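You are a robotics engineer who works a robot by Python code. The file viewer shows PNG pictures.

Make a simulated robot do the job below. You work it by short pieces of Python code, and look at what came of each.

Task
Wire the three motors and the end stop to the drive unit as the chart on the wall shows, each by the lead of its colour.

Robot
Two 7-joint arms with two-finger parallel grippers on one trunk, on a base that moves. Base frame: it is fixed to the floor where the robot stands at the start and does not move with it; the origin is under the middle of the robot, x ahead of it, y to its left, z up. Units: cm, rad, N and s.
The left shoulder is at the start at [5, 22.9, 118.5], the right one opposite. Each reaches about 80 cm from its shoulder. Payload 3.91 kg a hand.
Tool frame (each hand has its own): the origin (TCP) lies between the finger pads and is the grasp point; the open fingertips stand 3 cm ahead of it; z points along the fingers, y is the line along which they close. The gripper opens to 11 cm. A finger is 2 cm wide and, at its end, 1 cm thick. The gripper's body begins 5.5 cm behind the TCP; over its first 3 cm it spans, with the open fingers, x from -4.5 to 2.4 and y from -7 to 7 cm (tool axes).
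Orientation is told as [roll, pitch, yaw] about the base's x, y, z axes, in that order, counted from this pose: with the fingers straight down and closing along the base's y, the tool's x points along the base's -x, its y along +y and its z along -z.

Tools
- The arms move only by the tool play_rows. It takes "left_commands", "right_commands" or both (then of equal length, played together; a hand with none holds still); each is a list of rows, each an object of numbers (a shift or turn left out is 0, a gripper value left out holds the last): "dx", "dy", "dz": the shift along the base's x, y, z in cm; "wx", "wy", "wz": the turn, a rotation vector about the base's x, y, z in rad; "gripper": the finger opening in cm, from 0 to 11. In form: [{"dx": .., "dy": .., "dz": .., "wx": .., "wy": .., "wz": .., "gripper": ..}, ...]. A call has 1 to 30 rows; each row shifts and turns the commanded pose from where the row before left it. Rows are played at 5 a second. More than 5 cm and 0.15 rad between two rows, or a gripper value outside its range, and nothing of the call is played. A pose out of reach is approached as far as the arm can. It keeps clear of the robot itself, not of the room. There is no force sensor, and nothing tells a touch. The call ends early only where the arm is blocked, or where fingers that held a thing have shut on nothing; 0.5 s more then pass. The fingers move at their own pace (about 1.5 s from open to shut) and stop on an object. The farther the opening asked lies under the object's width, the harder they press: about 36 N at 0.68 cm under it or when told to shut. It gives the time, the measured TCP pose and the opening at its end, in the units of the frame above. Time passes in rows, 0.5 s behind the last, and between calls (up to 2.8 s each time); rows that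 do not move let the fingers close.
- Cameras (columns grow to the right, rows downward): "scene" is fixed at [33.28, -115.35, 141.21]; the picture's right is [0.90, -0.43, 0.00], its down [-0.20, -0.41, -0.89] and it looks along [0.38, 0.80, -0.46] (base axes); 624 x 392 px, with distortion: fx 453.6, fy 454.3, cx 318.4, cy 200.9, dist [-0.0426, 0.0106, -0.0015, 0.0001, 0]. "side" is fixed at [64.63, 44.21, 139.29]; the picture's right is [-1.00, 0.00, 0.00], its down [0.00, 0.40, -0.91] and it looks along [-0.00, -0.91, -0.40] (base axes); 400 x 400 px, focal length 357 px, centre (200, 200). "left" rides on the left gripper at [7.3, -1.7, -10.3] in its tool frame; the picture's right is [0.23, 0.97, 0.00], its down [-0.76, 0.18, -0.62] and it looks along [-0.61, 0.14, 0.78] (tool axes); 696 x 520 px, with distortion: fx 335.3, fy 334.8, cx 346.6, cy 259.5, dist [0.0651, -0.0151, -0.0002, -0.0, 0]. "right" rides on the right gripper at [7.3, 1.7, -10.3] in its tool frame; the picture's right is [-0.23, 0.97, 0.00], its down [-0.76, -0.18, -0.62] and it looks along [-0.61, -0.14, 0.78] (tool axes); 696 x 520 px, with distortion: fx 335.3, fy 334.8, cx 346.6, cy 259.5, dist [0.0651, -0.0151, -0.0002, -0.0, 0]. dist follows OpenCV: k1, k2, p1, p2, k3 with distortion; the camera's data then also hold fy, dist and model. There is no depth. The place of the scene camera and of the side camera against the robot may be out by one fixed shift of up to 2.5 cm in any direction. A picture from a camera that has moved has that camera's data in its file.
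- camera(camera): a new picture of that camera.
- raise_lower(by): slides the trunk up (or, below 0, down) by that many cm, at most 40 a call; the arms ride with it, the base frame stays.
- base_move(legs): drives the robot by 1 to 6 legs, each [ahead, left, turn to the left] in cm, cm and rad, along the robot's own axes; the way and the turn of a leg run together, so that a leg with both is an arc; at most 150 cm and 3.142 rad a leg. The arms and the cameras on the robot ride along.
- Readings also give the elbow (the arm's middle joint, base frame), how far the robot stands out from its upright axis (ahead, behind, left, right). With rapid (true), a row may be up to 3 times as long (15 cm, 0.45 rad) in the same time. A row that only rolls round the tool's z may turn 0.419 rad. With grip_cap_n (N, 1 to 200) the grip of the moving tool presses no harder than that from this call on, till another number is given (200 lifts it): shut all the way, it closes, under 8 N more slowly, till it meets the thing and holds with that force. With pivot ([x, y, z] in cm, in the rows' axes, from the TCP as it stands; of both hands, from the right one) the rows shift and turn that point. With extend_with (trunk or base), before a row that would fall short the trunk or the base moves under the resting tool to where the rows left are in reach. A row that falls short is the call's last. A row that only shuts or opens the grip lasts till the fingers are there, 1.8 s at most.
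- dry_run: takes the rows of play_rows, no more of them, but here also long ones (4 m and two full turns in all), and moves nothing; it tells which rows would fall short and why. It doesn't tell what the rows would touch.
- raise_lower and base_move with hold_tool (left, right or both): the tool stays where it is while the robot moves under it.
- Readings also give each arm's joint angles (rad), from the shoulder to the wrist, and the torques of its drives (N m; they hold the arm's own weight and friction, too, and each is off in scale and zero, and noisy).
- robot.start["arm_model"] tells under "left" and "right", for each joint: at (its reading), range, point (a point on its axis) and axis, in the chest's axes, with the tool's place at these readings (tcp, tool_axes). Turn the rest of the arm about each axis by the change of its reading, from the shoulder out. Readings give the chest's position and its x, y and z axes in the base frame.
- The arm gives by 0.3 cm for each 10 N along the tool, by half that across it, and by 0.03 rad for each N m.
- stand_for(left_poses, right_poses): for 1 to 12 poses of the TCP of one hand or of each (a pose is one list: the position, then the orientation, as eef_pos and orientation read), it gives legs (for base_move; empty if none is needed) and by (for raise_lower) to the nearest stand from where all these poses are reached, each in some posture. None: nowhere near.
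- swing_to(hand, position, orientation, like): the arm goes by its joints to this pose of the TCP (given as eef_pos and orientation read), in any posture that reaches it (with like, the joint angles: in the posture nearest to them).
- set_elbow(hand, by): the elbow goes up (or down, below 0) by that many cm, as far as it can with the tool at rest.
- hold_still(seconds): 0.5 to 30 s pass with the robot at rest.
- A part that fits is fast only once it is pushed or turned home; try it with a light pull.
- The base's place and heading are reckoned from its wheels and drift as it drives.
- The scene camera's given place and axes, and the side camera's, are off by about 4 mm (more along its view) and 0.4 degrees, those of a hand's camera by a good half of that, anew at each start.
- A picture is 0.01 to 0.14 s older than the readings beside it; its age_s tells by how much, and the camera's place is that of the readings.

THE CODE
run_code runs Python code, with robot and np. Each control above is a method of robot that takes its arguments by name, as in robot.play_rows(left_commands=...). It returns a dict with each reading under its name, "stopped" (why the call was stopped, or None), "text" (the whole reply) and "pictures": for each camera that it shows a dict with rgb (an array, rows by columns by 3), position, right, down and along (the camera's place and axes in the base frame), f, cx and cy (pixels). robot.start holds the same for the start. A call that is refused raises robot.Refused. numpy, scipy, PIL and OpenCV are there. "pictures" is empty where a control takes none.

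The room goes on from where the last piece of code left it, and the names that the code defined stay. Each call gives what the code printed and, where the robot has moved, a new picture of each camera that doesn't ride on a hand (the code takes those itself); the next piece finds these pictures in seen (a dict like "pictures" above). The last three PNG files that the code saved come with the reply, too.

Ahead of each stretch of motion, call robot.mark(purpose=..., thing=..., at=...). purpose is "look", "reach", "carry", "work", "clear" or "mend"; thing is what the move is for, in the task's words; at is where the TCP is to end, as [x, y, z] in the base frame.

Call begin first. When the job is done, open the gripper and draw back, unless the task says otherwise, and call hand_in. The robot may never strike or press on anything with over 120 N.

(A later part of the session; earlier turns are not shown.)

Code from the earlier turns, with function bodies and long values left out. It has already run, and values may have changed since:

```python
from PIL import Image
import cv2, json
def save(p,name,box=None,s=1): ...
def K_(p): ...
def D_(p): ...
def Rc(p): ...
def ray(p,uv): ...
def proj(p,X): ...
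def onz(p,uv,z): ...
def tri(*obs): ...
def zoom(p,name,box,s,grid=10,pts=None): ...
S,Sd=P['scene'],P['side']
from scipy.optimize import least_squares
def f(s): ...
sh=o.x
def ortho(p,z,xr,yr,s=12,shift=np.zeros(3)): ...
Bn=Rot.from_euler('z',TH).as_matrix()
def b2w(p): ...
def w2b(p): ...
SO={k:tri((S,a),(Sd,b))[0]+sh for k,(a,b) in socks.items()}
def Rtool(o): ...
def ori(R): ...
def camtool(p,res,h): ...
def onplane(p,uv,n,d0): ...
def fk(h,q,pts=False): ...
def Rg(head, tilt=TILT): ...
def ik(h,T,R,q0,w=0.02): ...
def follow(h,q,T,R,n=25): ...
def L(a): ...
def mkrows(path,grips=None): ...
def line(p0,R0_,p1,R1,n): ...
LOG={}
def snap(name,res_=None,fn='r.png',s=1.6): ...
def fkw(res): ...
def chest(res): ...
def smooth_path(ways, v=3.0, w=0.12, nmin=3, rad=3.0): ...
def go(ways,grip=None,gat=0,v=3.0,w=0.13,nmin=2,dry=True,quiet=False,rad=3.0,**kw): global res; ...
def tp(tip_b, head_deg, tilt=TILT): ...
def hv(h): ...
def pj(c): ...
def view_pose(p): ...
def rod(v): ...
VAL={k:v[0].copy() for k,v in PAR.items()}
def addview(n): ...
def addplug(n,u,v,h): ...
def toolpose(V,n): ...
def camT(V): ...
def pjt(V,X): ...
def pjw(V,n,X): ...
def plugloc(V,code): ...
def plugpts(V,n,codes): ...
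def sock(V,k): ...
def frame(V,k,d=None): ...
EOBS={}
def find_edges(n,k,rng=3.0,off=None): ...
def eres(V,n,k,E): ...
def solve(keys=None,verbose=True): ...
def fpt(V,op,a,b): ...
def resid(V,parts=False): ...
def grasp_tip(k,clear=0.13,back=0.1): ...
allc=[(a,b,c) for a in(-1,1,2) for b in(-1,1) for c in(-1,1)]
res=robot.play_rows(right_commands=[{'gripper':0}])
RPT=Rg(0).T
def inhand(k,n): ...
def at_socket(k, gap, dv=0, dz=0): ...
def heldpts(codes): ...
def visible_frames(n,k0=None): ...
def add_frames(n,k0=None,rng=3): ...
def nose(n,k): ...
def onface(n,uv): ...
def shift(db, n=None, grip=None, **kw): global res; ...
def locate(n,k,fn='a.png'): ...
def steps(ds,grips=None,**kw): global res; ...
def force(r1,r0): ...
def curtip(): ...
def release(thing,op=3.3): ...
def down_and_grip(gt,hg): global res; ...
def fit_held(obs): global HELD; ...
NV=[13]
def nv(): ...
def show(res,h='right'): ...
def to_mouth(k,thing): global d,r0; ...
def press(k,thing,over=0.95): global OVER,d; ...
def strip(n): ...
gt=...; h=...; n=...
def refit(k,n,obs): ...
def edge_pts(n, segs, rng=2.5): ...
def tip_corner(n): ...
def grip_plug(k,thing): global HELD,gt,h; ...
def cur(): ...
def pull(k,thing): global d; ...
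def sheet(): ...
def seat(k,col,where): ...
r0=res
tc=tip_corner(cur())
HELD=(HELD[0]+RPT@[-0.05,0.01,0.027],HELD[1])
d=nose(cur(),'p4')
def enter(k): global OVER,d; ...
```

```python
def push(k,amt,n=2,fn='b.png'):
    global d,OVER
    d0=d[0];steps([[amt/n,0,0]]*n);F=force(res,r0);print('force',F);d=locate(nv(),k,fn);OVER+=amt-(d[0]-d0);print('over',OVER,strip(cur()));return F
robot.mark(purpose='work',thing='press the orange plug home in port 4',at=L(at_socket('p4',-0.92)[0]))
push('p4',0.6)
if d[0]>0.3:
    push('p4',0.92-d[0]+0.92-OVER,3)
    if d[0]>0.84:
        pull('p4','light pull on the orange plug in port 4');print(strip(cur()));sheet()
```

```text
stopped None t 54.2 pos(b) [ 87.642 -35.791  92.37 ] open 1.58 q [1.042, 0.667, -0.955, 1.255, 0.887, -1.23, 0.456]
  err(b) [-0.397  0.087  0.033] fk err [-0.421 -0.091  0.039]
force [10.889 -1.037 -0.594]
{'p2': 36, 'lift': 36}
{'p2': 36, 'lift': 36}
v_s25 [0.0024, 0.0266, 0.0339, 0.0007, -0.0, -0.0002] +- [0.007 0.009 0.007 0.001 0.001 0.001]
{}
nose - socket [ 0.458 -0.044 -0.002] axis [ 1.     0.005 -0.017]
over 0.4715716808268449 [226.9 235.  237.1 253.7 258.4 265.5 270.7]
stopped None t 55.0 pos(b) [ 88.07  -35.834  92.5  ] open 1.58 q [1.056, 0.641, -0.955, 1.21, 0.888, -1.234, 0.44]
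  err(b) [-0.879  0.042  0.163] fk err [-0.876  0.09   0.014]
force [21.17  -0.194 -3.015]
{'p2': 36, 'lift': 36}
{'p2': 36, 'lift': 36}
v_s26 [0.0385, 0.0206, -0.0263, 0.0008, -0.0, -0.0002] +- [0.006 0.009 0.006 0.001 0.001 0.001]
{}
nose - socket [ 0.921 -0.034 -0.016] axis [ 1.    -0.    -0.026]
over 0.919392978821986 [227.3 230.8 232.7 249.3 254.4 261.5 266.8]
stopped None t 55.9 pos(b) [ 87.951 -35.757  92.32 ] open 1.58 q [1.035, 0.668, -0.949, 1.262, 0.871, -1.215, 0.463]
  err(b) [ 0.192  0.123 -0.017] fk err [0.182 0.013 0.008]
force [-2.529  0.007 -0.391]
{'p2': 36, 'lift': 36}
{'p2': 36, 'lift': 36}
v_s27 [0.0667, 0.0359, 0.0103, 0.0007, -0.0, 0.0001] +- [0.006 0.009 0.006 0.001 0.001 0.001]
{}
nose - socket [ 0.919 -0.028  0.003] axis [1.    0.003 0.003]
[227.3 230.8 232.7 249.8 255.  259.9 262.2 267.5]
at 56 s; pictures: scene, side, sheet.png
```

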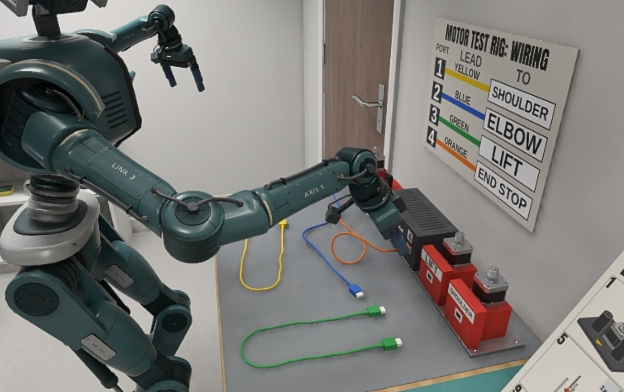

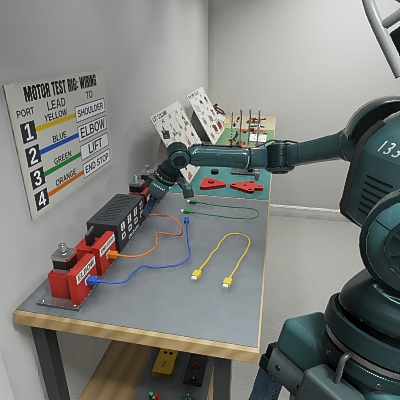

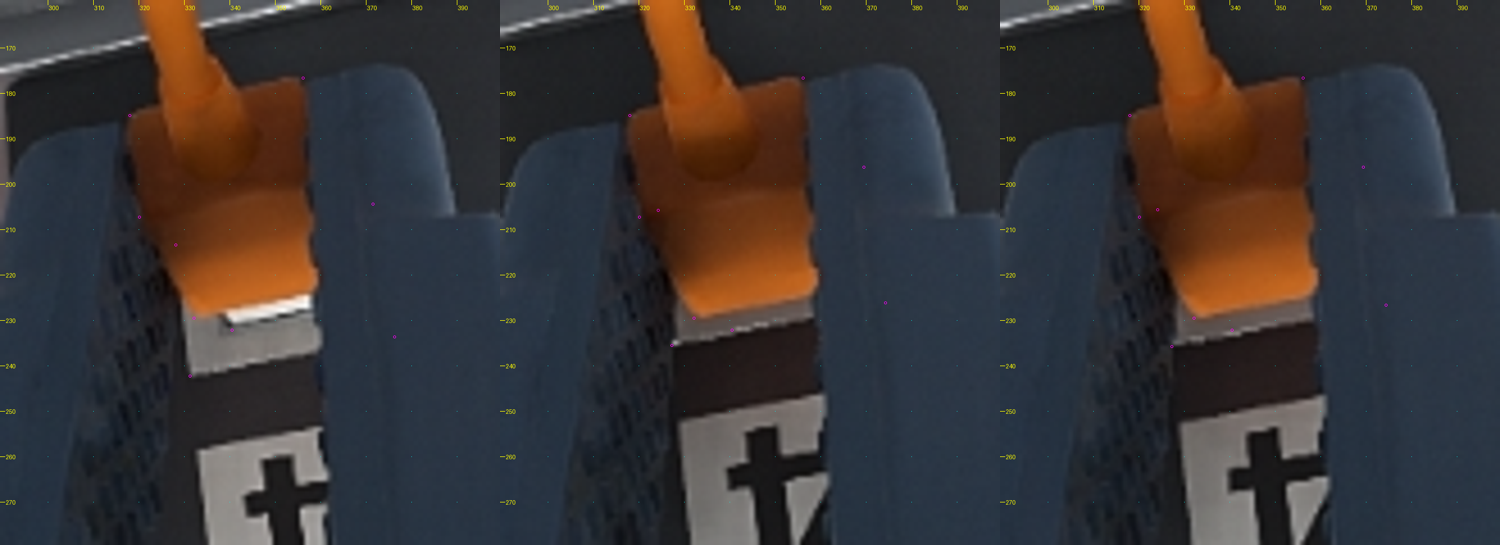

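```python
def hover(k,thing,vias):
    global n,gt,h
    gt,h=grasp_tip(k);print(gt,h)
    robot.mark(purpose='reach',thing=thing,at=L(tp(gt,h)[0]))
    go([tp(curtip()+[-2.5,0,4.8],0)]+[tp(gt+dv,h+dh) for dv,dh in vias]+[tp(gt+[0,0,4]-1.0*hv(h),h)],grip=3.8,gat=4,w=0.14)
    n=nv();p=snap(n,fn='b.png',s=1.2);addview(n)
    zoom(p,'a.png',(290,95,390,195),8,pts=pjw(VAL,n,plugpts(VAL,k,allc)))
release('orange plug in port 4')
hover('b1','blue lead',[(np.array([2,1,8.3]),12)])
```

```text
stopped None t 56.4 pos(b) [ 87.822 -35.968  92.32 ] open 3.3 q [1.03, 0.674, -0.948, 1.272, 0.871, -1.213, 0.466]
  err(b) [ 0.063 -0.088 -0.017] fk err [ 0.02  -0.035  0.105]
[ 77.866 -41.218  85.863] -72.91555821089457
stopped None t 59.6 pos(b) [ 77.093 -38.881  92.4  ] open 3.79 q [0.939, 0.649, -0.915, 1.52, 0.539, -1.909, 1.794]
  rows 14 err(b) [-0.039 -0.052 -0.061] fk err [-0.022  0.001  0.054] rot [ 0.002 -0.004  0.001]
at 60 s; pictures: scene, side, b.png, a.png
```

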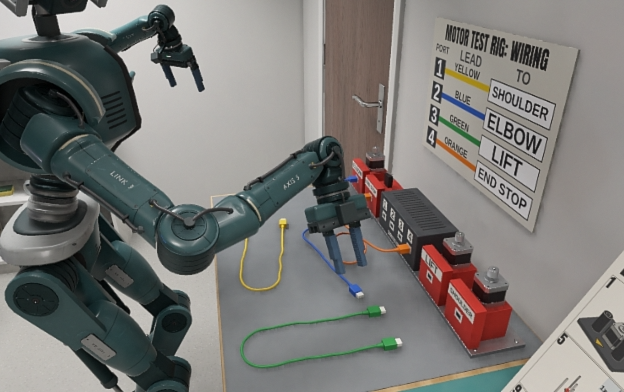

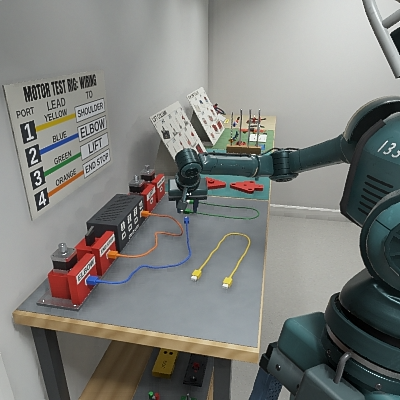

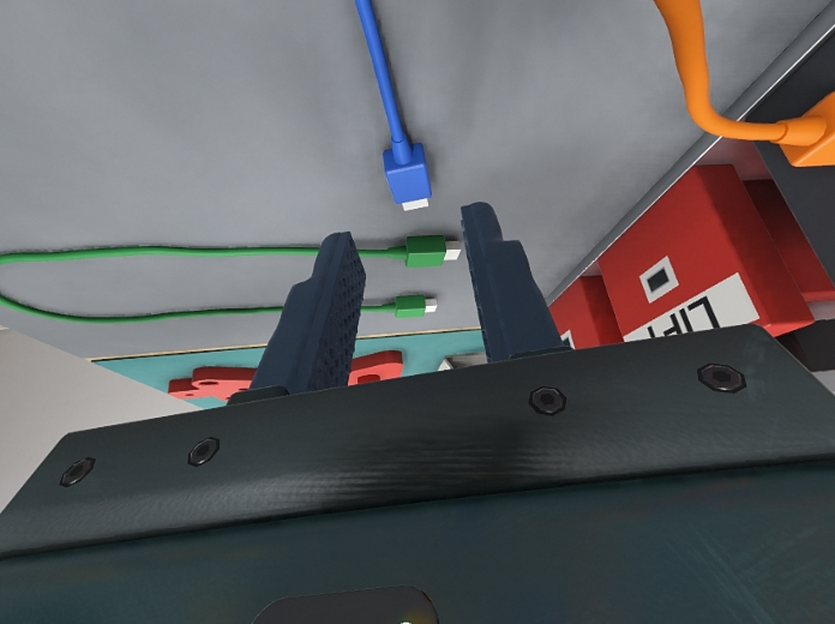

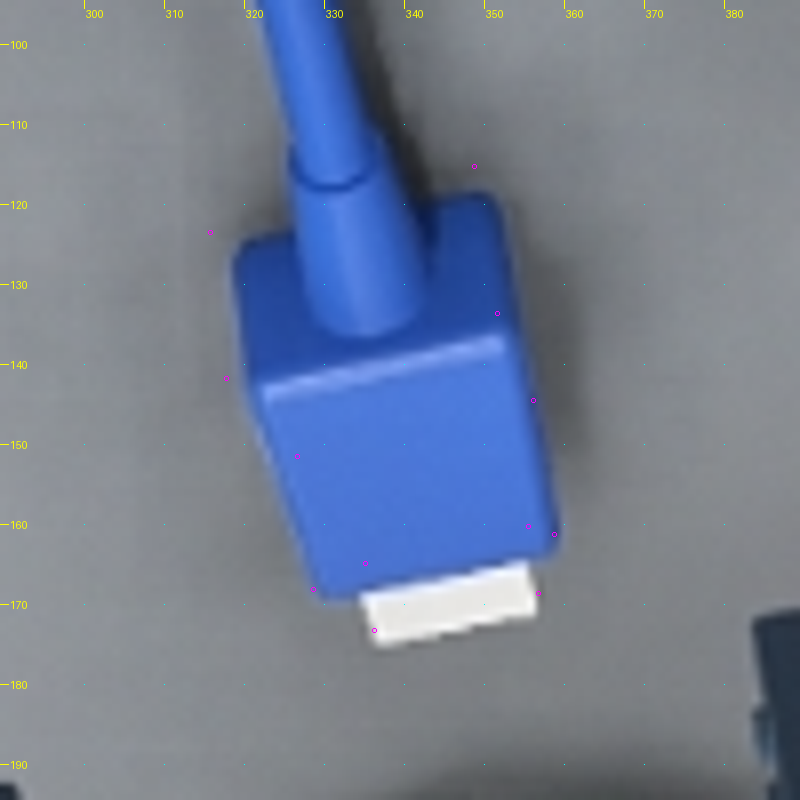

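```python
EOBS[n,'lift']=find_edges(n,'lift',3);solve(['v_'+n],verbose=['v_'+n])
k=refit('b1',n,{(-1,-1,1):(320.6,143.3),(-1,1,1):(354.8,136.3),(1,-1,1):(329.2,170),(1,1,1):(360,163.8),(-1,-1,-1):(318.5,124.7),(-1,1,-1):(351.8,117.8),(2,-1,1):(336.6,175.3),(2,1,1):(356.8,171.2)})
grip_plug(k,'blue lead')
def carry(k,thing,vias,**kw):
    global d,r0
    tg=at_socket(k,0.6)
    robot.mark(purpose='carry',thing=thing,at=L(at_socket(k,-0.92)[0]))
    go(vias+[at_socket(k,4.0),tg],v=2.4,w=0.13,rad=4,**kw);r0=res
    d=locate(nv(),k,'c.png');print(tip_corner(cur()));save(LOG[cur()],'b.png',s=1.2)
if 1.45<res['right_opening']<1.7:
    carry('p2','blue lead to port 2',[tp(gt+[0,1,6],h+8),tp([77,-29,94],-10)])
```

```text
v_s28 [-0.0026, 0.0035, -0.0233, 0.0001, 0.0002, 0.0001] +- [0.027 0.029 0.019 0.001 0.001 0.001]
{}
b1s28 [77.9945, -41.4368, -1.3168] +- [0.014 0.019 0.009]
{}
stopped None t 61.5 pos(b) [ 77.435 -39.872  88.37 ] open 1.58 q [0.89, 0.625, -0.923, 1.421, 0.499, -1.82, 1.813]
tip centre [ 77.885 -41.324  85.823] [ 77.957 -41.292  85.833]
plug in tool [-0.102  0.078  3.097] rel. to fingertips [ 0.136  0.078 -0.033] tilt 29.95892481497931
((np.float64(339.8), np.float64(232.54)), np.float64(4.3))
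held shift [ 0.067 -0.031  0.053 -0.006] res [ 0.123 -0.384]
stopped None t 65.5 pos(b) [ 86.607 -26.597  92.29 ] open 1.58 q [1.042, 0.545, -1.021, 1.361, 0.761, -1.299, 0.681]
  rows 18 err(b) [ 0.095 -0.013  0.001] fk err [-0.066 -0.277 -0.08 ] rot [ 0.002  0.001 -0.003]
{'p2': 11, 'lift': 36}
{'p2': 11, 'lift': 36}
v_s30 [0.0173, 0.0452, -0.0368, 0.0003, 0.0001, 0.0004] +- [0.02  0.011 0.014 0.001 0.001 0.001]
{}
nose - socket [-0.59  -0.091 -0.12 ] axis [ 1.     0.001 -0.003]
((np.float64(339.6), np.float64(232.58)), np.float64(4.3))
at 66 s; pictures: scene, side, a.png, c.png, b.png
```

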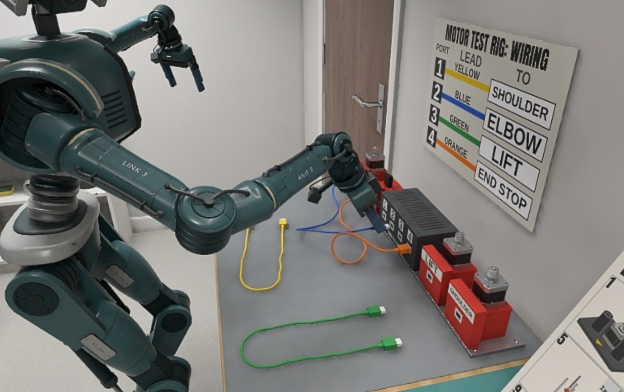

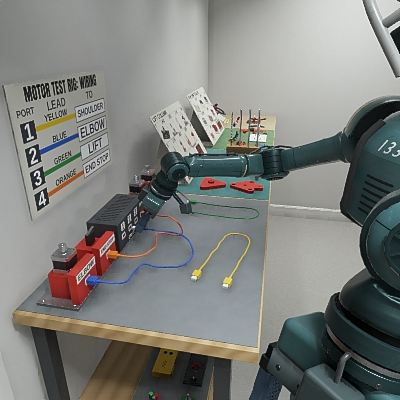

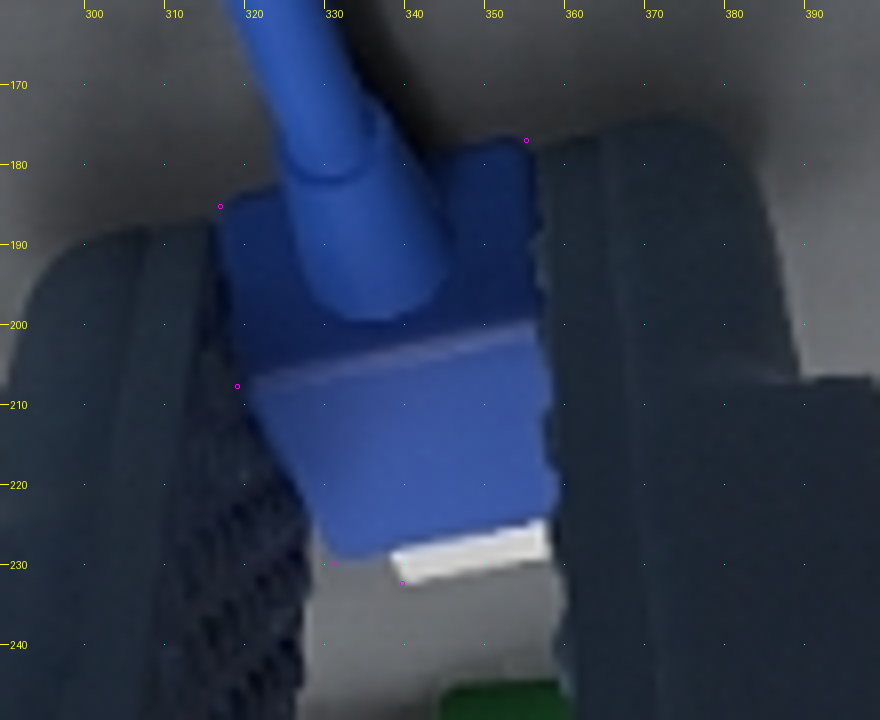

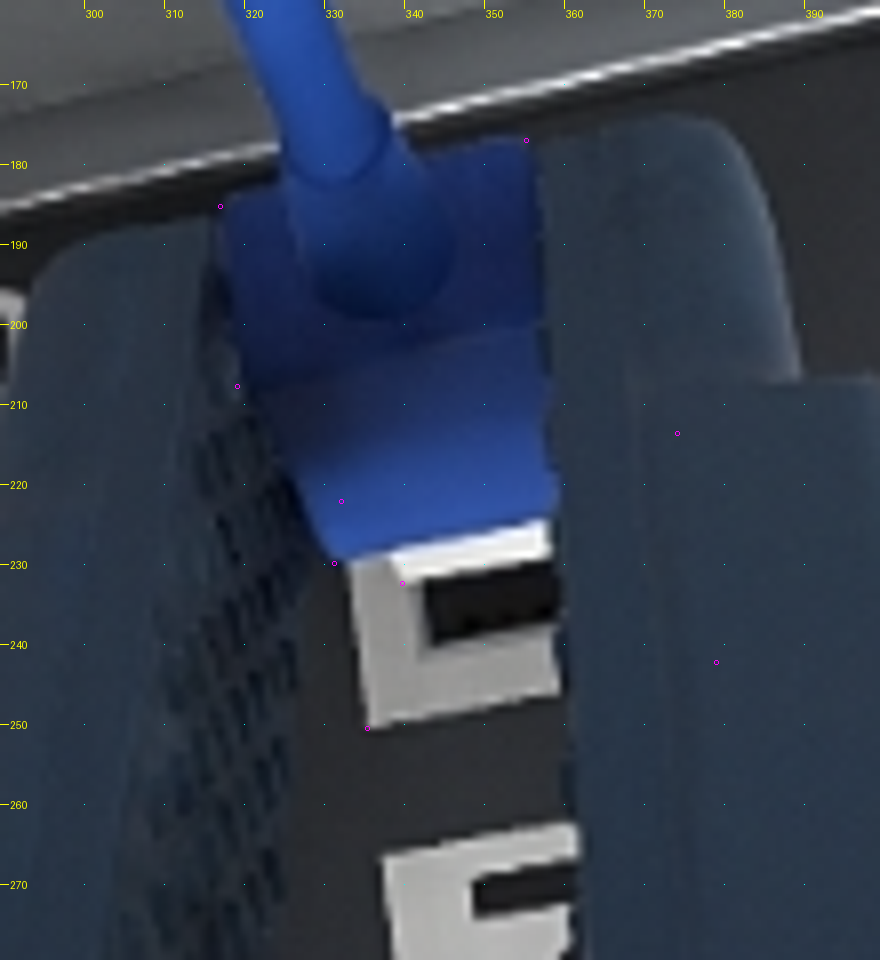

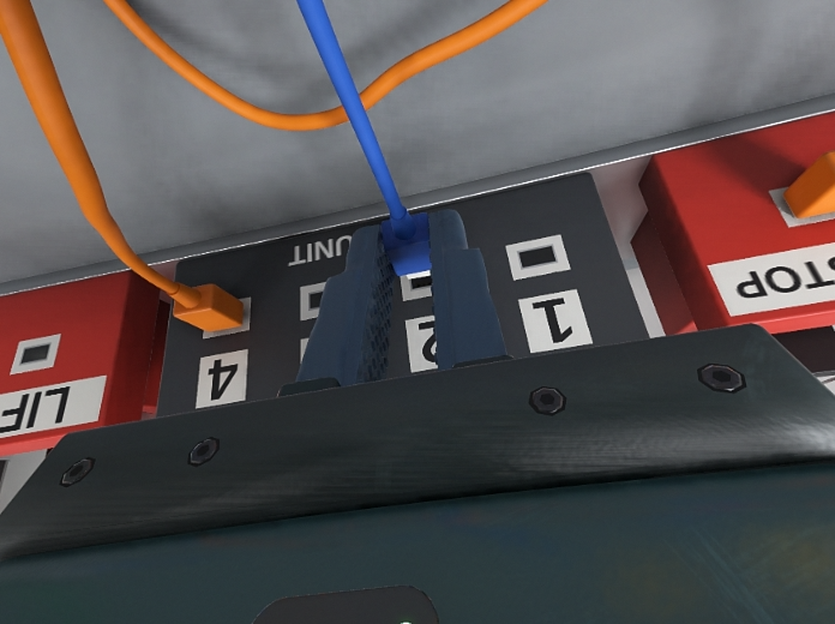

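```python
USED={'endstop','elbow','p4'}
def visible_frames(n,k0=None):
    out=[]
    for k in SO:
        if k in USED and k!=k0: continue
        T,R=toolpose(VAL,n);t,Rcam=camT(VAL);c=((frame(VAL,k)-T)@R-t)@Rcam
        if (c[:,2]<3).any() or (np.abs(c[:,0]/c[:,2])>1.0).any(): continue
        C=pjw(VAL,n,frame(VAL,k))
        if (C[:,1]>357-(C[:,0]-70)*0.155-6).any() or (C[:,1]<6).any(): continue
        out.append(k)
    return out
FMASK=np.zeros((520,696),np.uint8)
cv2.fillPoly(FMASK,[np.array([(320,182),(297,184),(287,196),(283,222),(268,228),(243,325),(328,325),(332,225)]),np.array([(353,172),(380,169),(388,180),(393,202),(403,203),(428,305),(359,312)])],1)
def add_frames(n,k0=None,rng=3):
    for k in visible_frames(n,k0):
        E=[x for x in find_edges(n,k,rng) if not FMASK[int(round(x[2][1])),int(round(x[2][0]))]]
        if k==k0: E=[x for x in E if x[0] in(2,3) and x[2][1]>231]
        if len(E)>=4: EOBS[n,k]=E
    if rng<2: print({k:len(v) for (m,k),v in EOBS.items() if m==n})
add_frames('s30','p2',1.5);solve(['v_s30'],verbose=False);nose('s30','p2')
d=locate(nv(),'p2',None)
print(LOG[cur()]['position']-LOG['s30']['position'])
for m,k in [('s5','endstop'),('s6','endstop'),('s13','elbow'),('s14','elbow'),('s20','p4'),('s21','p4'),('s23','p4'),('s24','p4'),('s30','p2')]:
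    print(m,toolpose(VAL,m)[0],LOG[m]['res']['chest position'])
```

```text
{'p2': 11, 'lift': 36, 'p1': 36, 'p3': 13}
nose - socket [-0.599 -0.087 -0.115] axis [ 1.     0.001 -0.003]
{'p1': 36, 'p2': 11, 'p3': 13, 'lift': 36}
v_s31 [0.0083, 0.0483, -0.0316, 0.0005, 0.0001, 0.0007] +- [0.011 0.006 0.008 0.    0.001 0.001]
{}
nose - socket [-0.599 -0.087 -0.115] axis [ 1.     0.001 -0.003]
[0. 0. 0.]
s5 [ 84.745 -12.45   92.438] [21.53, -10.84, 118.4]
s6 [ 86.68  -12.398  92.361] [21.52, -10.85, 118.4]
s13 [85.213 -1.603 92.509] [21.49, -10.78, 118.57]
s14 [86.615 -1.594 92.44 ] [21.49, -10.77, 118.57]
s20 [ 85.56  -35.85   92.285] [21.46, -10.86, 118.47]
s21 [ 86.679 -35.751  92.477] [21.45, -10.86, 118.47]
s23 [ 86.886 -35.675  92.389] [21.4, -10.74, 118.47]
s24 [ 87.274 -35.837  92.371] [21.38, -10.73, 118.47]
s30 [ 86.521 -26.667  92.185] [21.44, -10.87, 118.63]
at 66 s; pictures: none, as the robot has not moved
```

```python
def enter(k,gz=0.7,depth=0.55):
    global d,OVER
    d0=d[0];tot=-d0+depth;a=max(-d0-0.15,0.05)
    steps([[a*.5,0.0-d[1],-gz*d[2]],[a*.5,0,0],[(tot-a)*.4,0,0],[(tot-a)*.6,0,0]])
    F=force(res,r0);print('force',F);d=locate(nv(),k,'a.png');OVER=d0+tot-d[0];print('over',OVER,strip(cur()));return F
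def finish(k,col,where):
    robot.mark(purpose='work',thing=f'press the {col} plug home in {where}',at=L(at_socket(k,-0.92)[0]))
    push(k,0.92-d[0]+0.92-OVER,3)
    if d[0]>0.84:
        pull(k,f'light pull on the {col} plug in {where}');print(strip(cur()));sheet();USED.add(k)
def pull(k,thing):
    global d
    robot.mark(purpose='work',thing=thing,at=L(at_socket(k,-0.92)[0]))
    steps([[-(OVER+0.3)/3,0,0]]*3)
    F=force(res,r0);print('force',F);d=locate(nv(),k,'c.png');return F
F=enter('p2')
if d[0]>0.2: finish('p2','blue','port 2')
```

```text
stopped None t 66.7 pos(b) [ 87.399 -26.623  92.25 ] open 1.58 q [1.061, 0.513, -1.019, 1.302, 0.764, -1.293, 0.656]
  err(b) [-0.261 -0.131 -0.119] fk err [-0.258 -0.147  0.003]
force [3.948 1.157 0.056]
{'p1': 36, 'p2': 4, 'p3': 22}
v_s32 [0.028, 0.0714, -0.0943, 0.0006, 0.0002, 0.0002] +- [0.013 0.007 0.009 0.001 0.001 0.001]
{}
nose - socket [ 0.298  0.018 -0.052] axis [ 1.    -0.001 -0.008]
over 0.2521897285060735 [227.3 229.8 231.8 239.7 256.7 261.5 267.3]
stopped None t 67.5 pos(b) [ 88.169 -26.491  92.41 ] open 1.58 q [1.082, 0.482, -1.019, 1.234, 0.78, -1.293, 0.62]
  err(b) [-0.782 -0.003  0.041] fk err [-0.735  0.002 -0.033]
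force [16.839  1.874  0.695]
{'p1': 36, 'p3': 26}
v_s33 [0.0025, -0.0158, -0.0259, 0.0007, 0.0, -0.0003] +- [0.012 0.006 0.009 0.001 0.001 0.001]
{}
nose - socket [ 1.009  0.018 -0.065] axis [ 1.     0.001 -0.026]
over 0.8305711604941772 [227.7 231.  232.7 249.8 255.2 260.7 266.2 269.6 273.6]
stopped None t 68.4 pos(b) [ 88.076 -26.439  92.32 ] open 1.58 q [1.077, 0.511, -1.04, 1.283, 0.773, -1.269, 0.658]
  err(b) [ 0.256  0.053 -0.049] fk err [ 0.357 -0.055 -0.14 ]
force [-4.479  1.033  1.465]
{'p1': 36, 'p3': 20}
v_s34 [-0.0063, -0.0448, -0.0488, -0.0002, 0.0002, 0.0002] +- [0.012 0.006 0.009 0.001 0.001 0.001]
{}
nose - socket [ 1.007  0.018 -0.048] axis [ 1.    -0.001  0.001]
[227.6 233.  250.5 255.8 261.5 267.6 271.1]
at 68 s; pictures: scene, side, sheet.png
```

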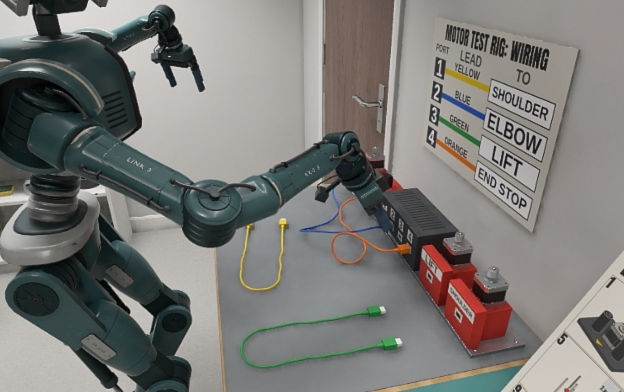

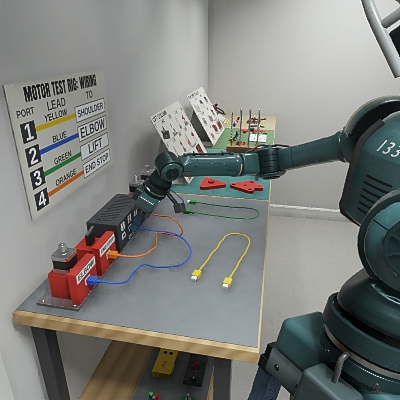

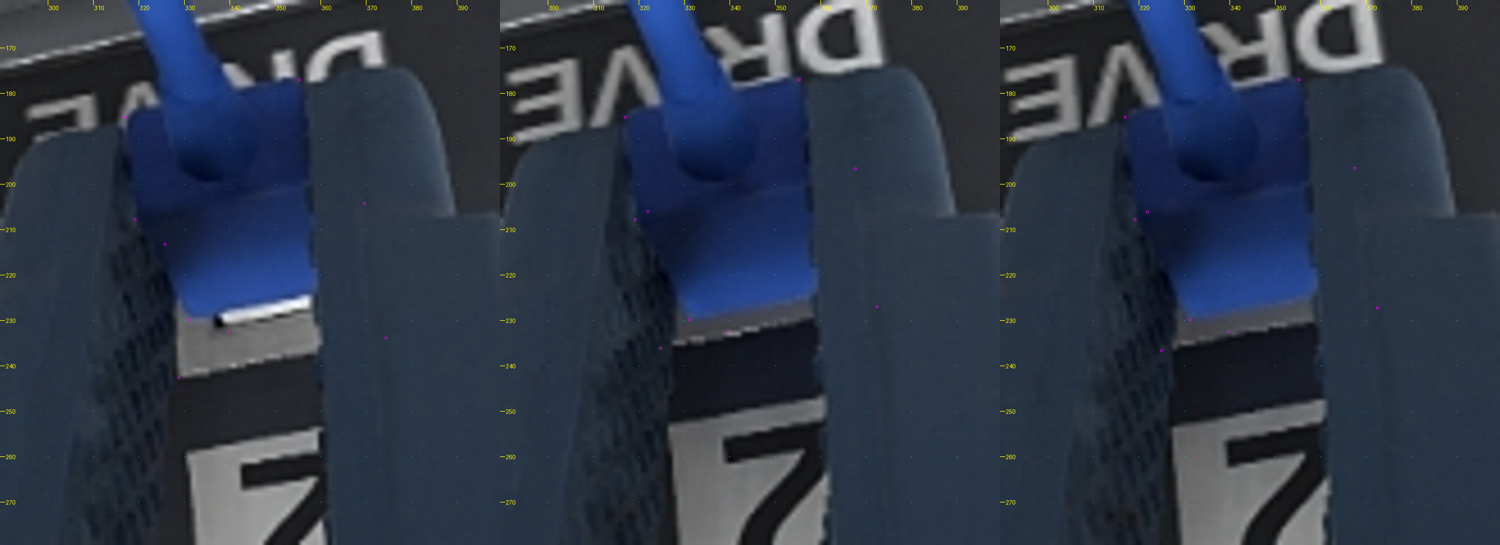

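```python
def fit_held(obs):
    global HELD
    c0,t0_=HELD[0].copy(),HELD[1];sg=np.array([.03,.04,.06,.01])
    def mk(z): x=z*sg;return (c0+RPT@x[:3],t0_+x[3])
    def f(z):
        global HELD
        HELD=mk(z);wt=np.array([1/.2 if c[0]==2 else 1/.6 for c in obs])[:,None]
        return np.r_[((pjt(VAL,heldpts(list(obs)))-np.array(list(obs.values())))*wt).ravel(),z]
    o=least_squares(f,np.zeros(4));HELD=mk(o.x);print('held shift',o.x*sg,'res',o.fun[:-4])
release('blue plug in port 2')
hover('g1','green lead',[(np.array([0,4,8.3]),0)])
```

```text
stopped None t 69.2 pos(b) [ 87.757 -26.476  92.42 ] open 3.28 q [1.075, 0.515, -1.04, 1.295, 0.773, -1.274, 0.663]
  err(b) [-0.064  0.016  0.051] fk err [-0.05  -0.017  0.031]
[ 79.37  -47.805  85.863] -0.4835471170703431
stopped None t 72.2 pos(b) [ 76.722 -47.811  92.47 ] open 3.75 q [0.794, 1.175, -0.874, 1.653, 1.08, -1.075, 0.445]
  rows 13 err(b) [-0.148 -0.027  0.009] fk err [-0.139  0.058  0.013] rot [0.004 0.002 0.001]
at 72 s; pictures: scene, side, b.png, a.png
```

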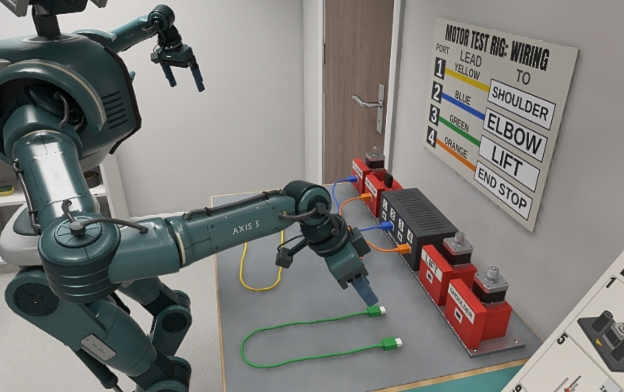

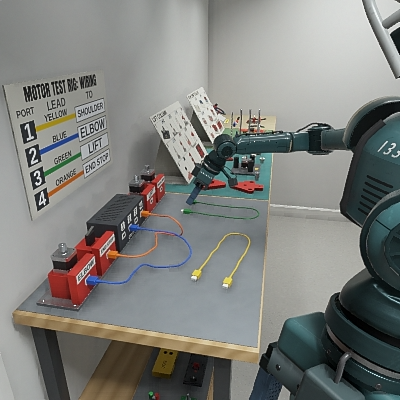

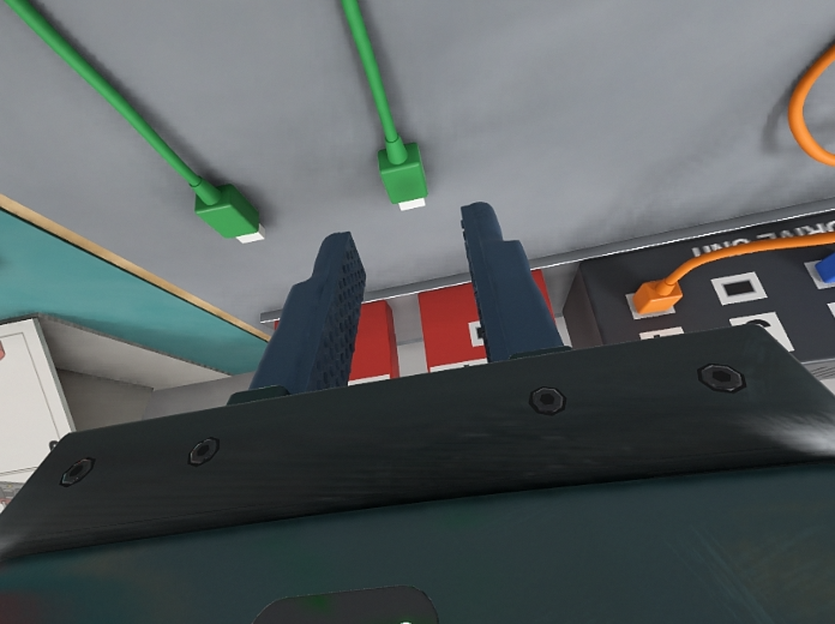

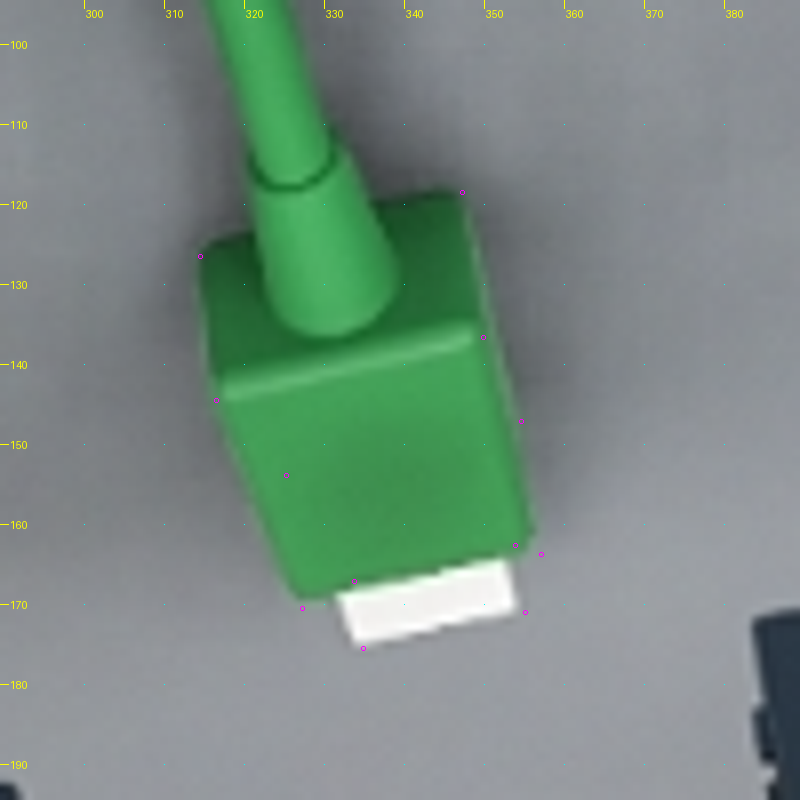

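```python
EOBS[n,'p3']=find_edges(n,'p3',3);solve(['v_'+n],verbose=['v_'+n])
k=refit('g1',n,{(-1,-1,1):(316,143.5),(-1,1,1):(350,135.6),(1,-1,1):(326.3,170),(1,1,1):(356.8,163),(-1,-1,-1):(314,125.2),(-1,1,-1):(347.3,117.3),(2,-1,1):(333.8,174.9),(2,1,1):(354,170.6)})
def cmask(rgb,col):
    hsv=cv2.cvtColor(rgb,cv2.COLOR_RGB2HSV);H,Sa=hsv[...,0].astype(int),hsv[...,1]
    lo,hi={'orange':(6,20),'blue':(105,122),'green':(55,80),'yellow':(21,33)}[col]
    return (H>=lo)&(H<=hi)&(Sa>(120 if col=='blue' else 70))&(hsv[...,2]>90)
def carve(col,hands,fixed,box,step=.25):
    G=np.stack(np.meshgrid(*[np.arange(a,b,step) for a,b in box],indexing='ij'),-1).reshape(-1,3);ok=np.ones(len(G),bool);cnt=np.zeros(len(G))
    for m in hands:
        uv=np.round(pjw(VAL,m,G)).astype(int);M=cmask(LOG[m]['rgb'],col);ins=(uv[:,0]>=0)&(uv[:,0]<696)&(uv[:,1]>=0)&(uv[:,1]<520)
        hit=M[np.clip(uv[:,1],0,519),np.clip(uv[:,0],0,695)];ok&=~ins|hit;cnt+=ins&hit
    for p in fixed:
        uv=np.round(proj(p,G@Bn.T-SH2)).astype(int);M=cv2.dilate(cmask(p['rgb'],col).astype(np.uint8),np.ones((3,3),np.uint8))>0
        hit=M[np.clip(uv[:,1],0,M.shape[0]-1),np.clip(uv[:,0],0,M.shape[1]-1)];ok&=hit;cnt+=hit
    return G[ok&(cnt>=2)],cnt[ok&(cnt>=2)]
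SH2=np.mean([b2w(sock(VAL,s_))-(SO[s_]-sh) for s_ in SO],0);print(SH2)
G,cn=carve('orange',['s34','s35'],[seen['side']],[(72,89),(-40,-26),(85.3,93)])
for u in range(74,89):
    g=G[(np.abs(G[:,0]-u)<.5)&(G[:,2]>87)&(cn>=3)]
    if len(g): print(u,g.mean(0),g.std(0),len(g))
zoom(seen['side'],'a.png',(80,185,260,300),6)
```

```text
v_s35 [0.008, -0.0026, 0.0105, 0.0001, -0.0001, -0.0001] +- [0.034 0.025 0.022 0.001 0.001 0.001]
{}
g1s35 [79.4151, -47.8228, -0.0261] +- [0.019 0.014 0.009]
{}
[-0.805  0.591 -1.753]
code43:11: RuntimeWarning: invalid value encountered in cast
  uv=np.round(pjw(VAL,m,G)).astype(int);M=cmask(LOG[m]['rgb'],col);ins=(uv[:,0]>=0)&(uv[:,0]<696)&(uv[:,1]>=0)&(uv[:,1]<520)
82 [ 82.167 -32.917  91.05 ] [0.118 0.186 0.144] 6
83 [ 83.015 -33.382  90.432] [0.218 0.845 0.875] 17
84 [ 83.987 -34.     89.839] [0.206 1.435 0.964] 19
85 [ 84.979 -35.146  89.883] [0.19  0.216 0.118] 12
86 [ 86.    -35.562  89.717] [0.204 0.18  0.118] 12
87 [ 87.    -35.667  89.717] [0.204 0.118 0.118] 9
88 [ 88.065 -35.75   89.935] [0.199 0.32  0.378] 50
at 72 s; pictures: a.png
```

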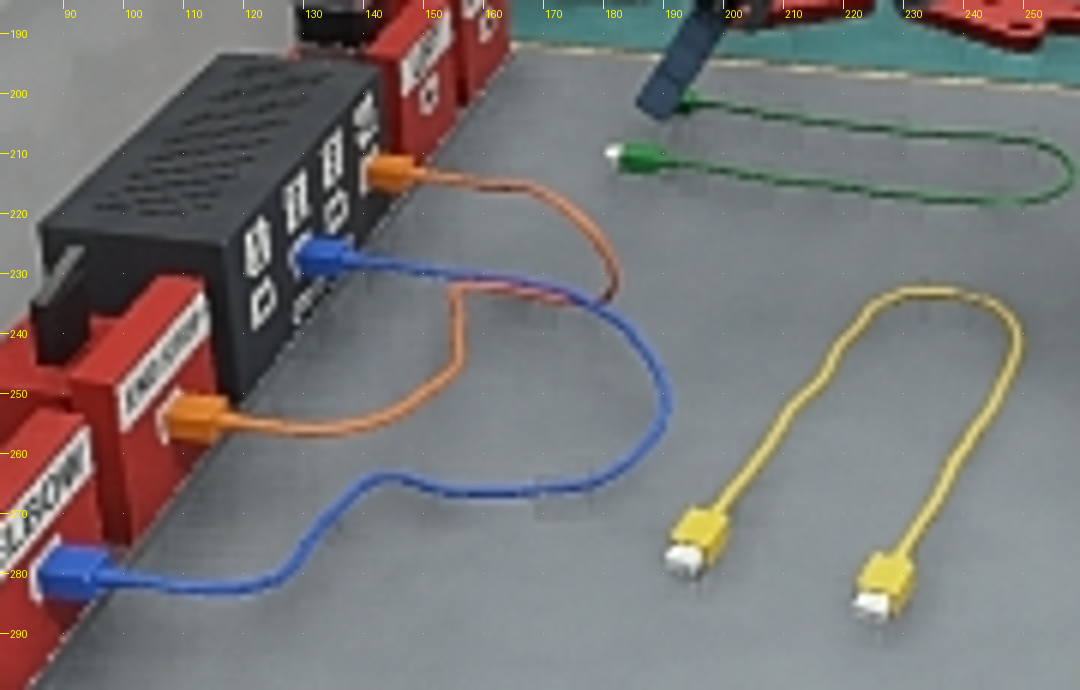

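```python
def carry(k,thing,vias,last=(4.0,0),**kw):
    global d,r0
    tg=at_socket(k,0.6,0,0.04)
    robot.mark(purpose='carry',thing=thing,at=L(at_socket(k,-0.92)[0]))
    go(vias+[at_socket(k,last[0],0,last[1]),tg],v=2.4,w=0.13,rad=4,**kw);r0=res
    d=locate(nv(),k,'c.png');print(tip_corner(cur()));save(LOG[cur()],'b.png',s=1.2)
grip_plug(k,'green lead')
if 1.45<res['right_opening']<1.7:
    carry('p3','green lead to port 3',[tp(gt+[1,2,8],0),at_socket('p3',3.5,-0.5,5.0)],last=(2.0,0.1))
```

```text
stopped None t 74.4 pos(b) [ 77.659 -47.797  88.3  ] open 1.6 q [0.749, 1.112, -0.897, 1.567, 1.023, -1.0, 0.452]
tip centre [ 79.117 -47.834  85.739] [ 79.265 -47.819  85.833]
plug in tool [-0.284  0.02   3.103] rel. to fingertips [0.298 0.02  0.053] tilt 29.84997708801591
((np.float64(340.8), np.float64(234.64)), np.float64(4.1))
held shift [ 0.005 -0.011  0.048 -0.002] res [ 0.041 -0.153]
stopped None t 77.9 pos(b) [ 86.501 -31.219  92.02 ] open 1.6 q [1.033, 0.641, -1.012, 1.37, 0.82, -1.248, 0.611]
  rows 15 err(b) [ 0.077 -0.017 -0.226] fk err [-0.024  0.041 -0.159] rot [ 0.001 -0.002 -0.001]
{'p1': 36, 'p3': 9, 'lift': 36}
v_s37 [0.0152, 0.0029, 0.0313, 0.0006, -0.0001, -0.0002] +- [0.008 0.009 0.007 0.    0.001 0.001]
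{}
nose - socket [-0.563 -0.    -0.092] axis [1.    0.003 0.001]
((np.float64(341.0), np.float64(234.7)), np.float64(4.2))
at 78 s; pictures: scene, side, a.png, c.png, b.png
```

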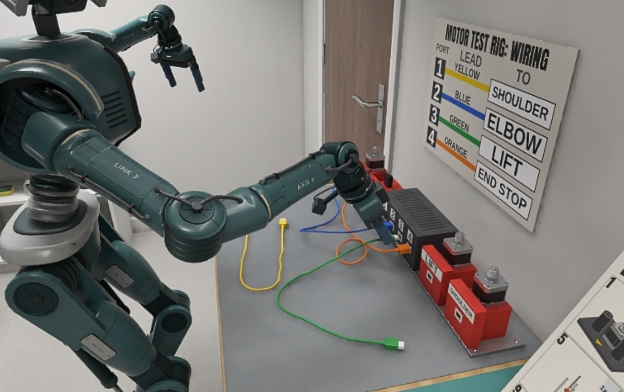

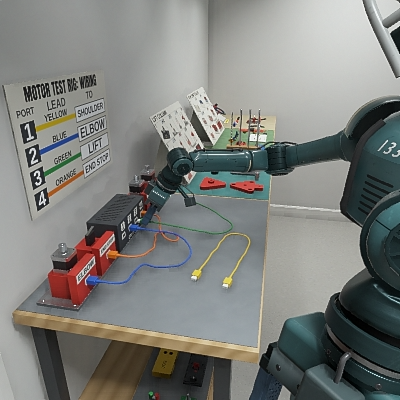

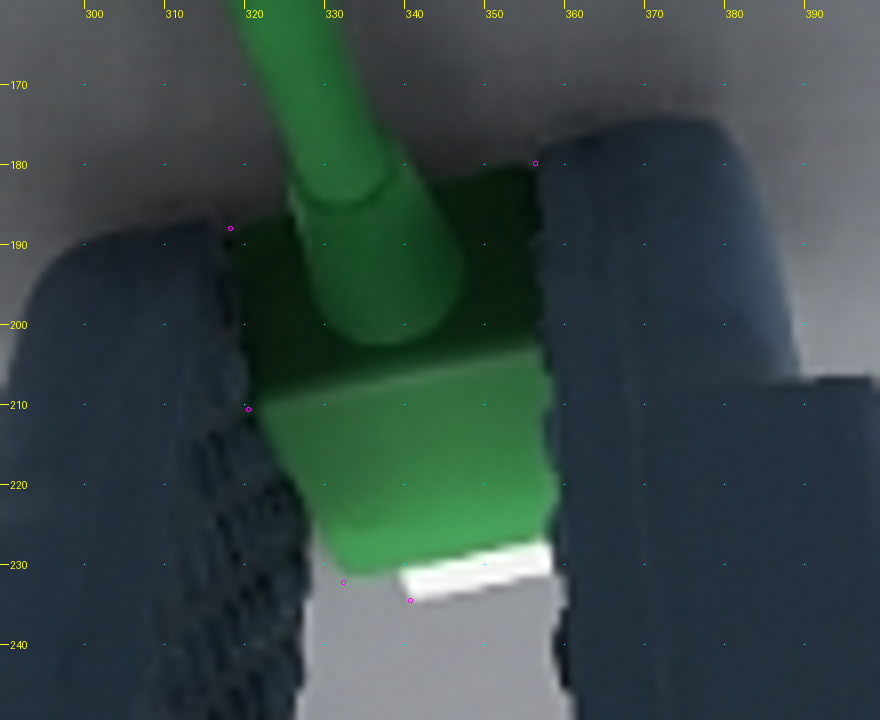

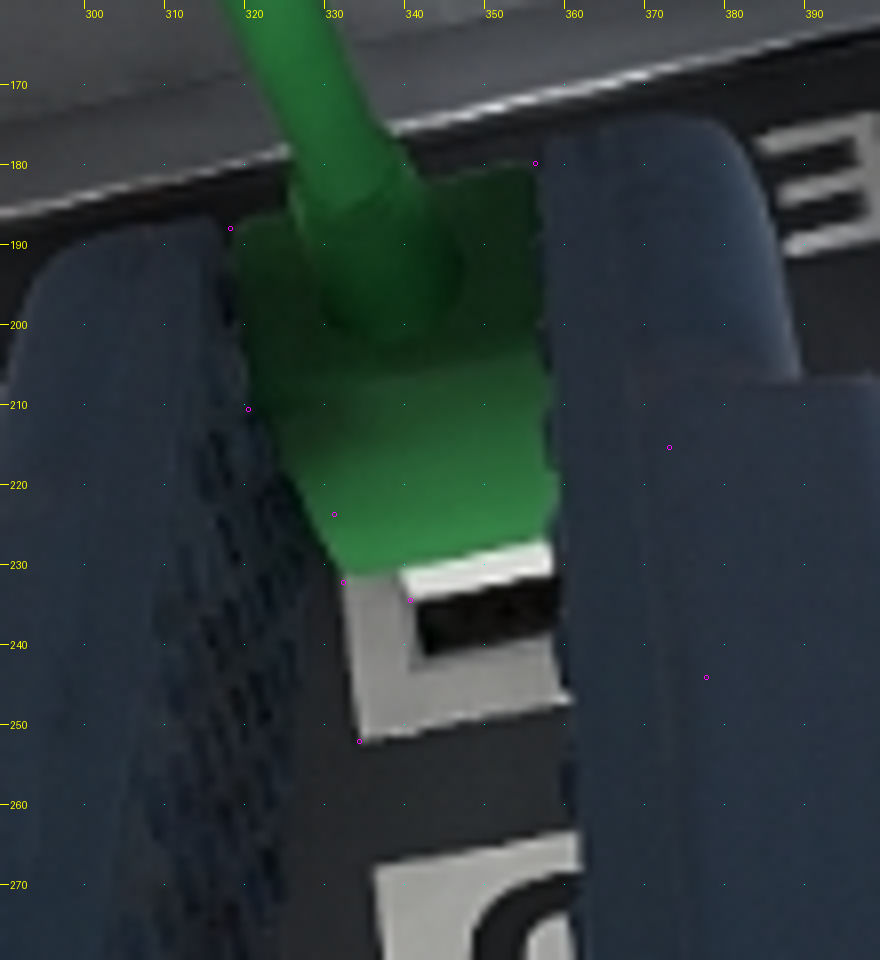

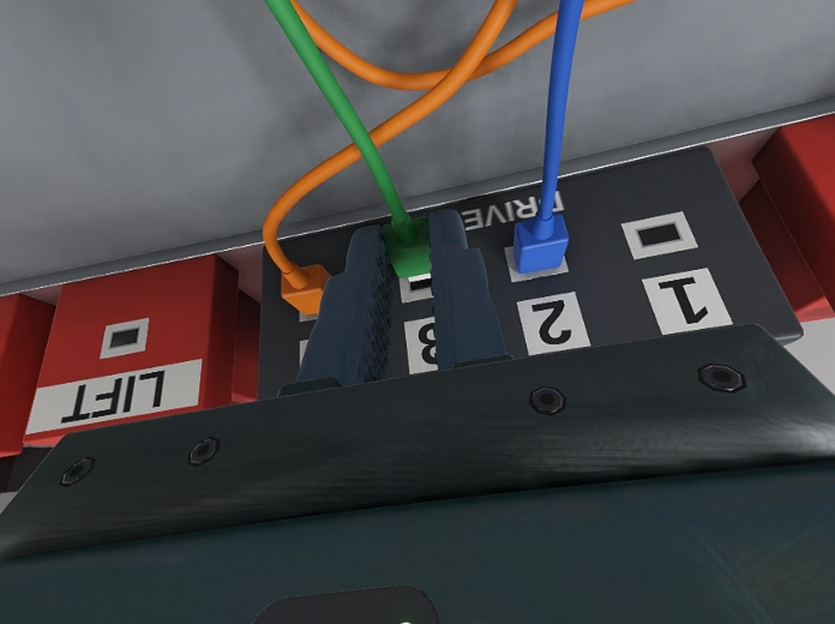

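```python
d[1]+=0.01
F=enter('p3',gz=0.55)
if d[0]>0.18: finish('p3','green','port 3')
```

```text
stopped None t 79.0 pos(b) [ 87.186 -31.125  92.19 ] open 1.6 q [1.051, 0.614, -1.011, 1.319, 0.827, -1.246, 0.586]
  err(b) [-0.351  0.083 -0.107] fk err [-0.363  0.084 -0.02 ]
force [ 4.932  1.026 -0.987]
{'p1': 36, 'lift': 36}
v_s38 [0.0612, -0.0187, -0.0188, 0.0006, -0.0001, 0.0001] +- [0.008 0.011 0.007 0.001 0.001 0.001]
{}
nose - socket [0.192 0.017 0.02 ] axis [ 1.     0.003 -0.005]
over 0.35805060086027374 [229.8 231.7 233.5 235.2 239.4 241.9 258.5 264.5 271.  274.3]
stopped None t 79.9 pos(b) [ 87.963 -31.124  92.32 ] open 1.6 q [1.07, 0.583, -1.011, 1.253, 0.84, -1.248, 0.55]
  err(b) [-0.864  0.079  0.023] fk err [-0.954  0.125 -0.033]
force [19.749  1.464 -2.306]
{'p1': 36, 'lift': 36}
v_s39 [0.0805, -0.0337, 0.0112, 0.0008, -0.0001, -0.0001] +- [0.007 0.011 0.007 0.001 0.001 0.001]
{}
nose - socket [0.886 0.021 0.01 ] axis [ 1.     0.005 -0.021]
over 0.954312856415266 [230.1 233.1 235.  252.1 257.9 263.  271.7 273.7]
stopped None t 80.9 pos(b) [ 87.897 -31.199  92.28 ] open 1.6 q [1.049, 0.609, -1.005, 1.309, 0.817, -1.232, 0.579]
  err(b) [ 0.324  0.008 -0.017] fk err [ 0.183  0.107 -0.184]
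force [-8.557  0.446  2.591]
{'p1': 36, 'lift': 36}
v_s40 [0.0531, -0.0428, 0.0093, 0.0008, -0.0, -0.0004] +- [0.007 0.011 0.006 0.001 0.001 0.001]
{}
nose - socket [0.867 0.02  0.025] axis [1.    0.004 0.007]
[230.1 235.7 252.9 258.4 264.  273.9]
at 81 s; pictures: scene, side, sheet.png
```

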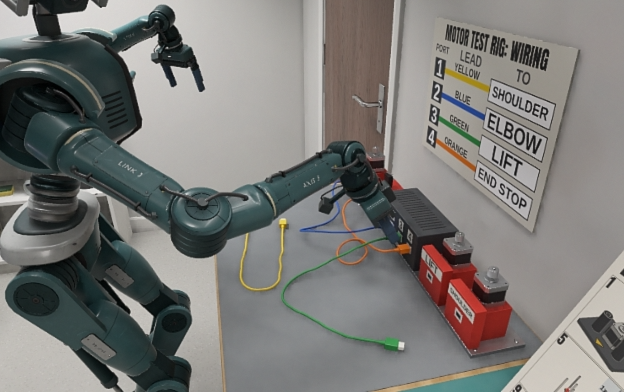

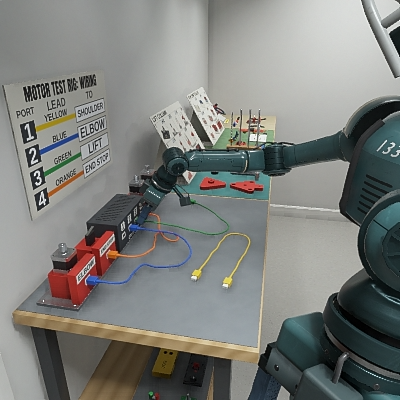

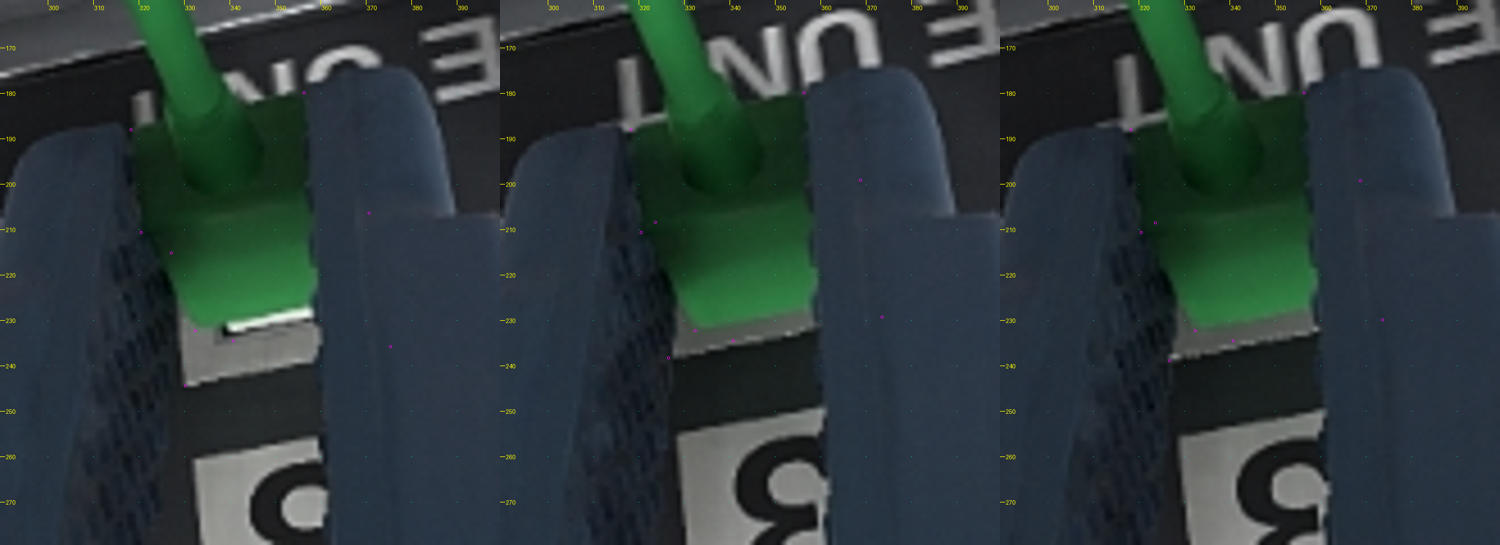

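```python
def from_scene(k,box,col,p=None):
    # plug body and nose in the scene picture, against the start picture
    out=[]
    for q in (S,p or seen['scene']):
        rgb=q['rgb'];M=cmask(rgb,col).astype(np.uint8);M=cv2.morphologyEx(M,cv2.MORPH_OPEN,cv2.getStructuringElement(cv2.MORPH_ELLIPSE,(7,7)))>0
        Wm=rgb.min(2)>185;B=np.zeros_like(M);B[box[1]:box[3],box[0]:box[2]]=1
        c1=np.argwhere(M&B).mean(0)[::-1];c2=np.argwhere(Wm&B).mean(0)[::-1]
        a=w2b(onz(q,c1,85.8-SH2[2])+SH2);b=w2b(onz(q,c2,85.8-SH2[2])+SH2);out.append(np.r_[a[:2],np.arctan2(*(b-a)[1::-1])])
    print(out,VAL[k]);return VAL[k]+out[1]-out[0]
g=from_scene('g2',(370,330,410,358),'green');print(g)
zoom(seen['scene'],'a.png',(340,320,420,370),10)
```

```text
[array([ 79.119, -55.617,   0.059]), array([ 79.393, -55.782,  -0.371])] [ 79.179 -55.753  -0.057]
[ 79.453 -55.918  -0.488]
at 81 s; pictures: a.png
```

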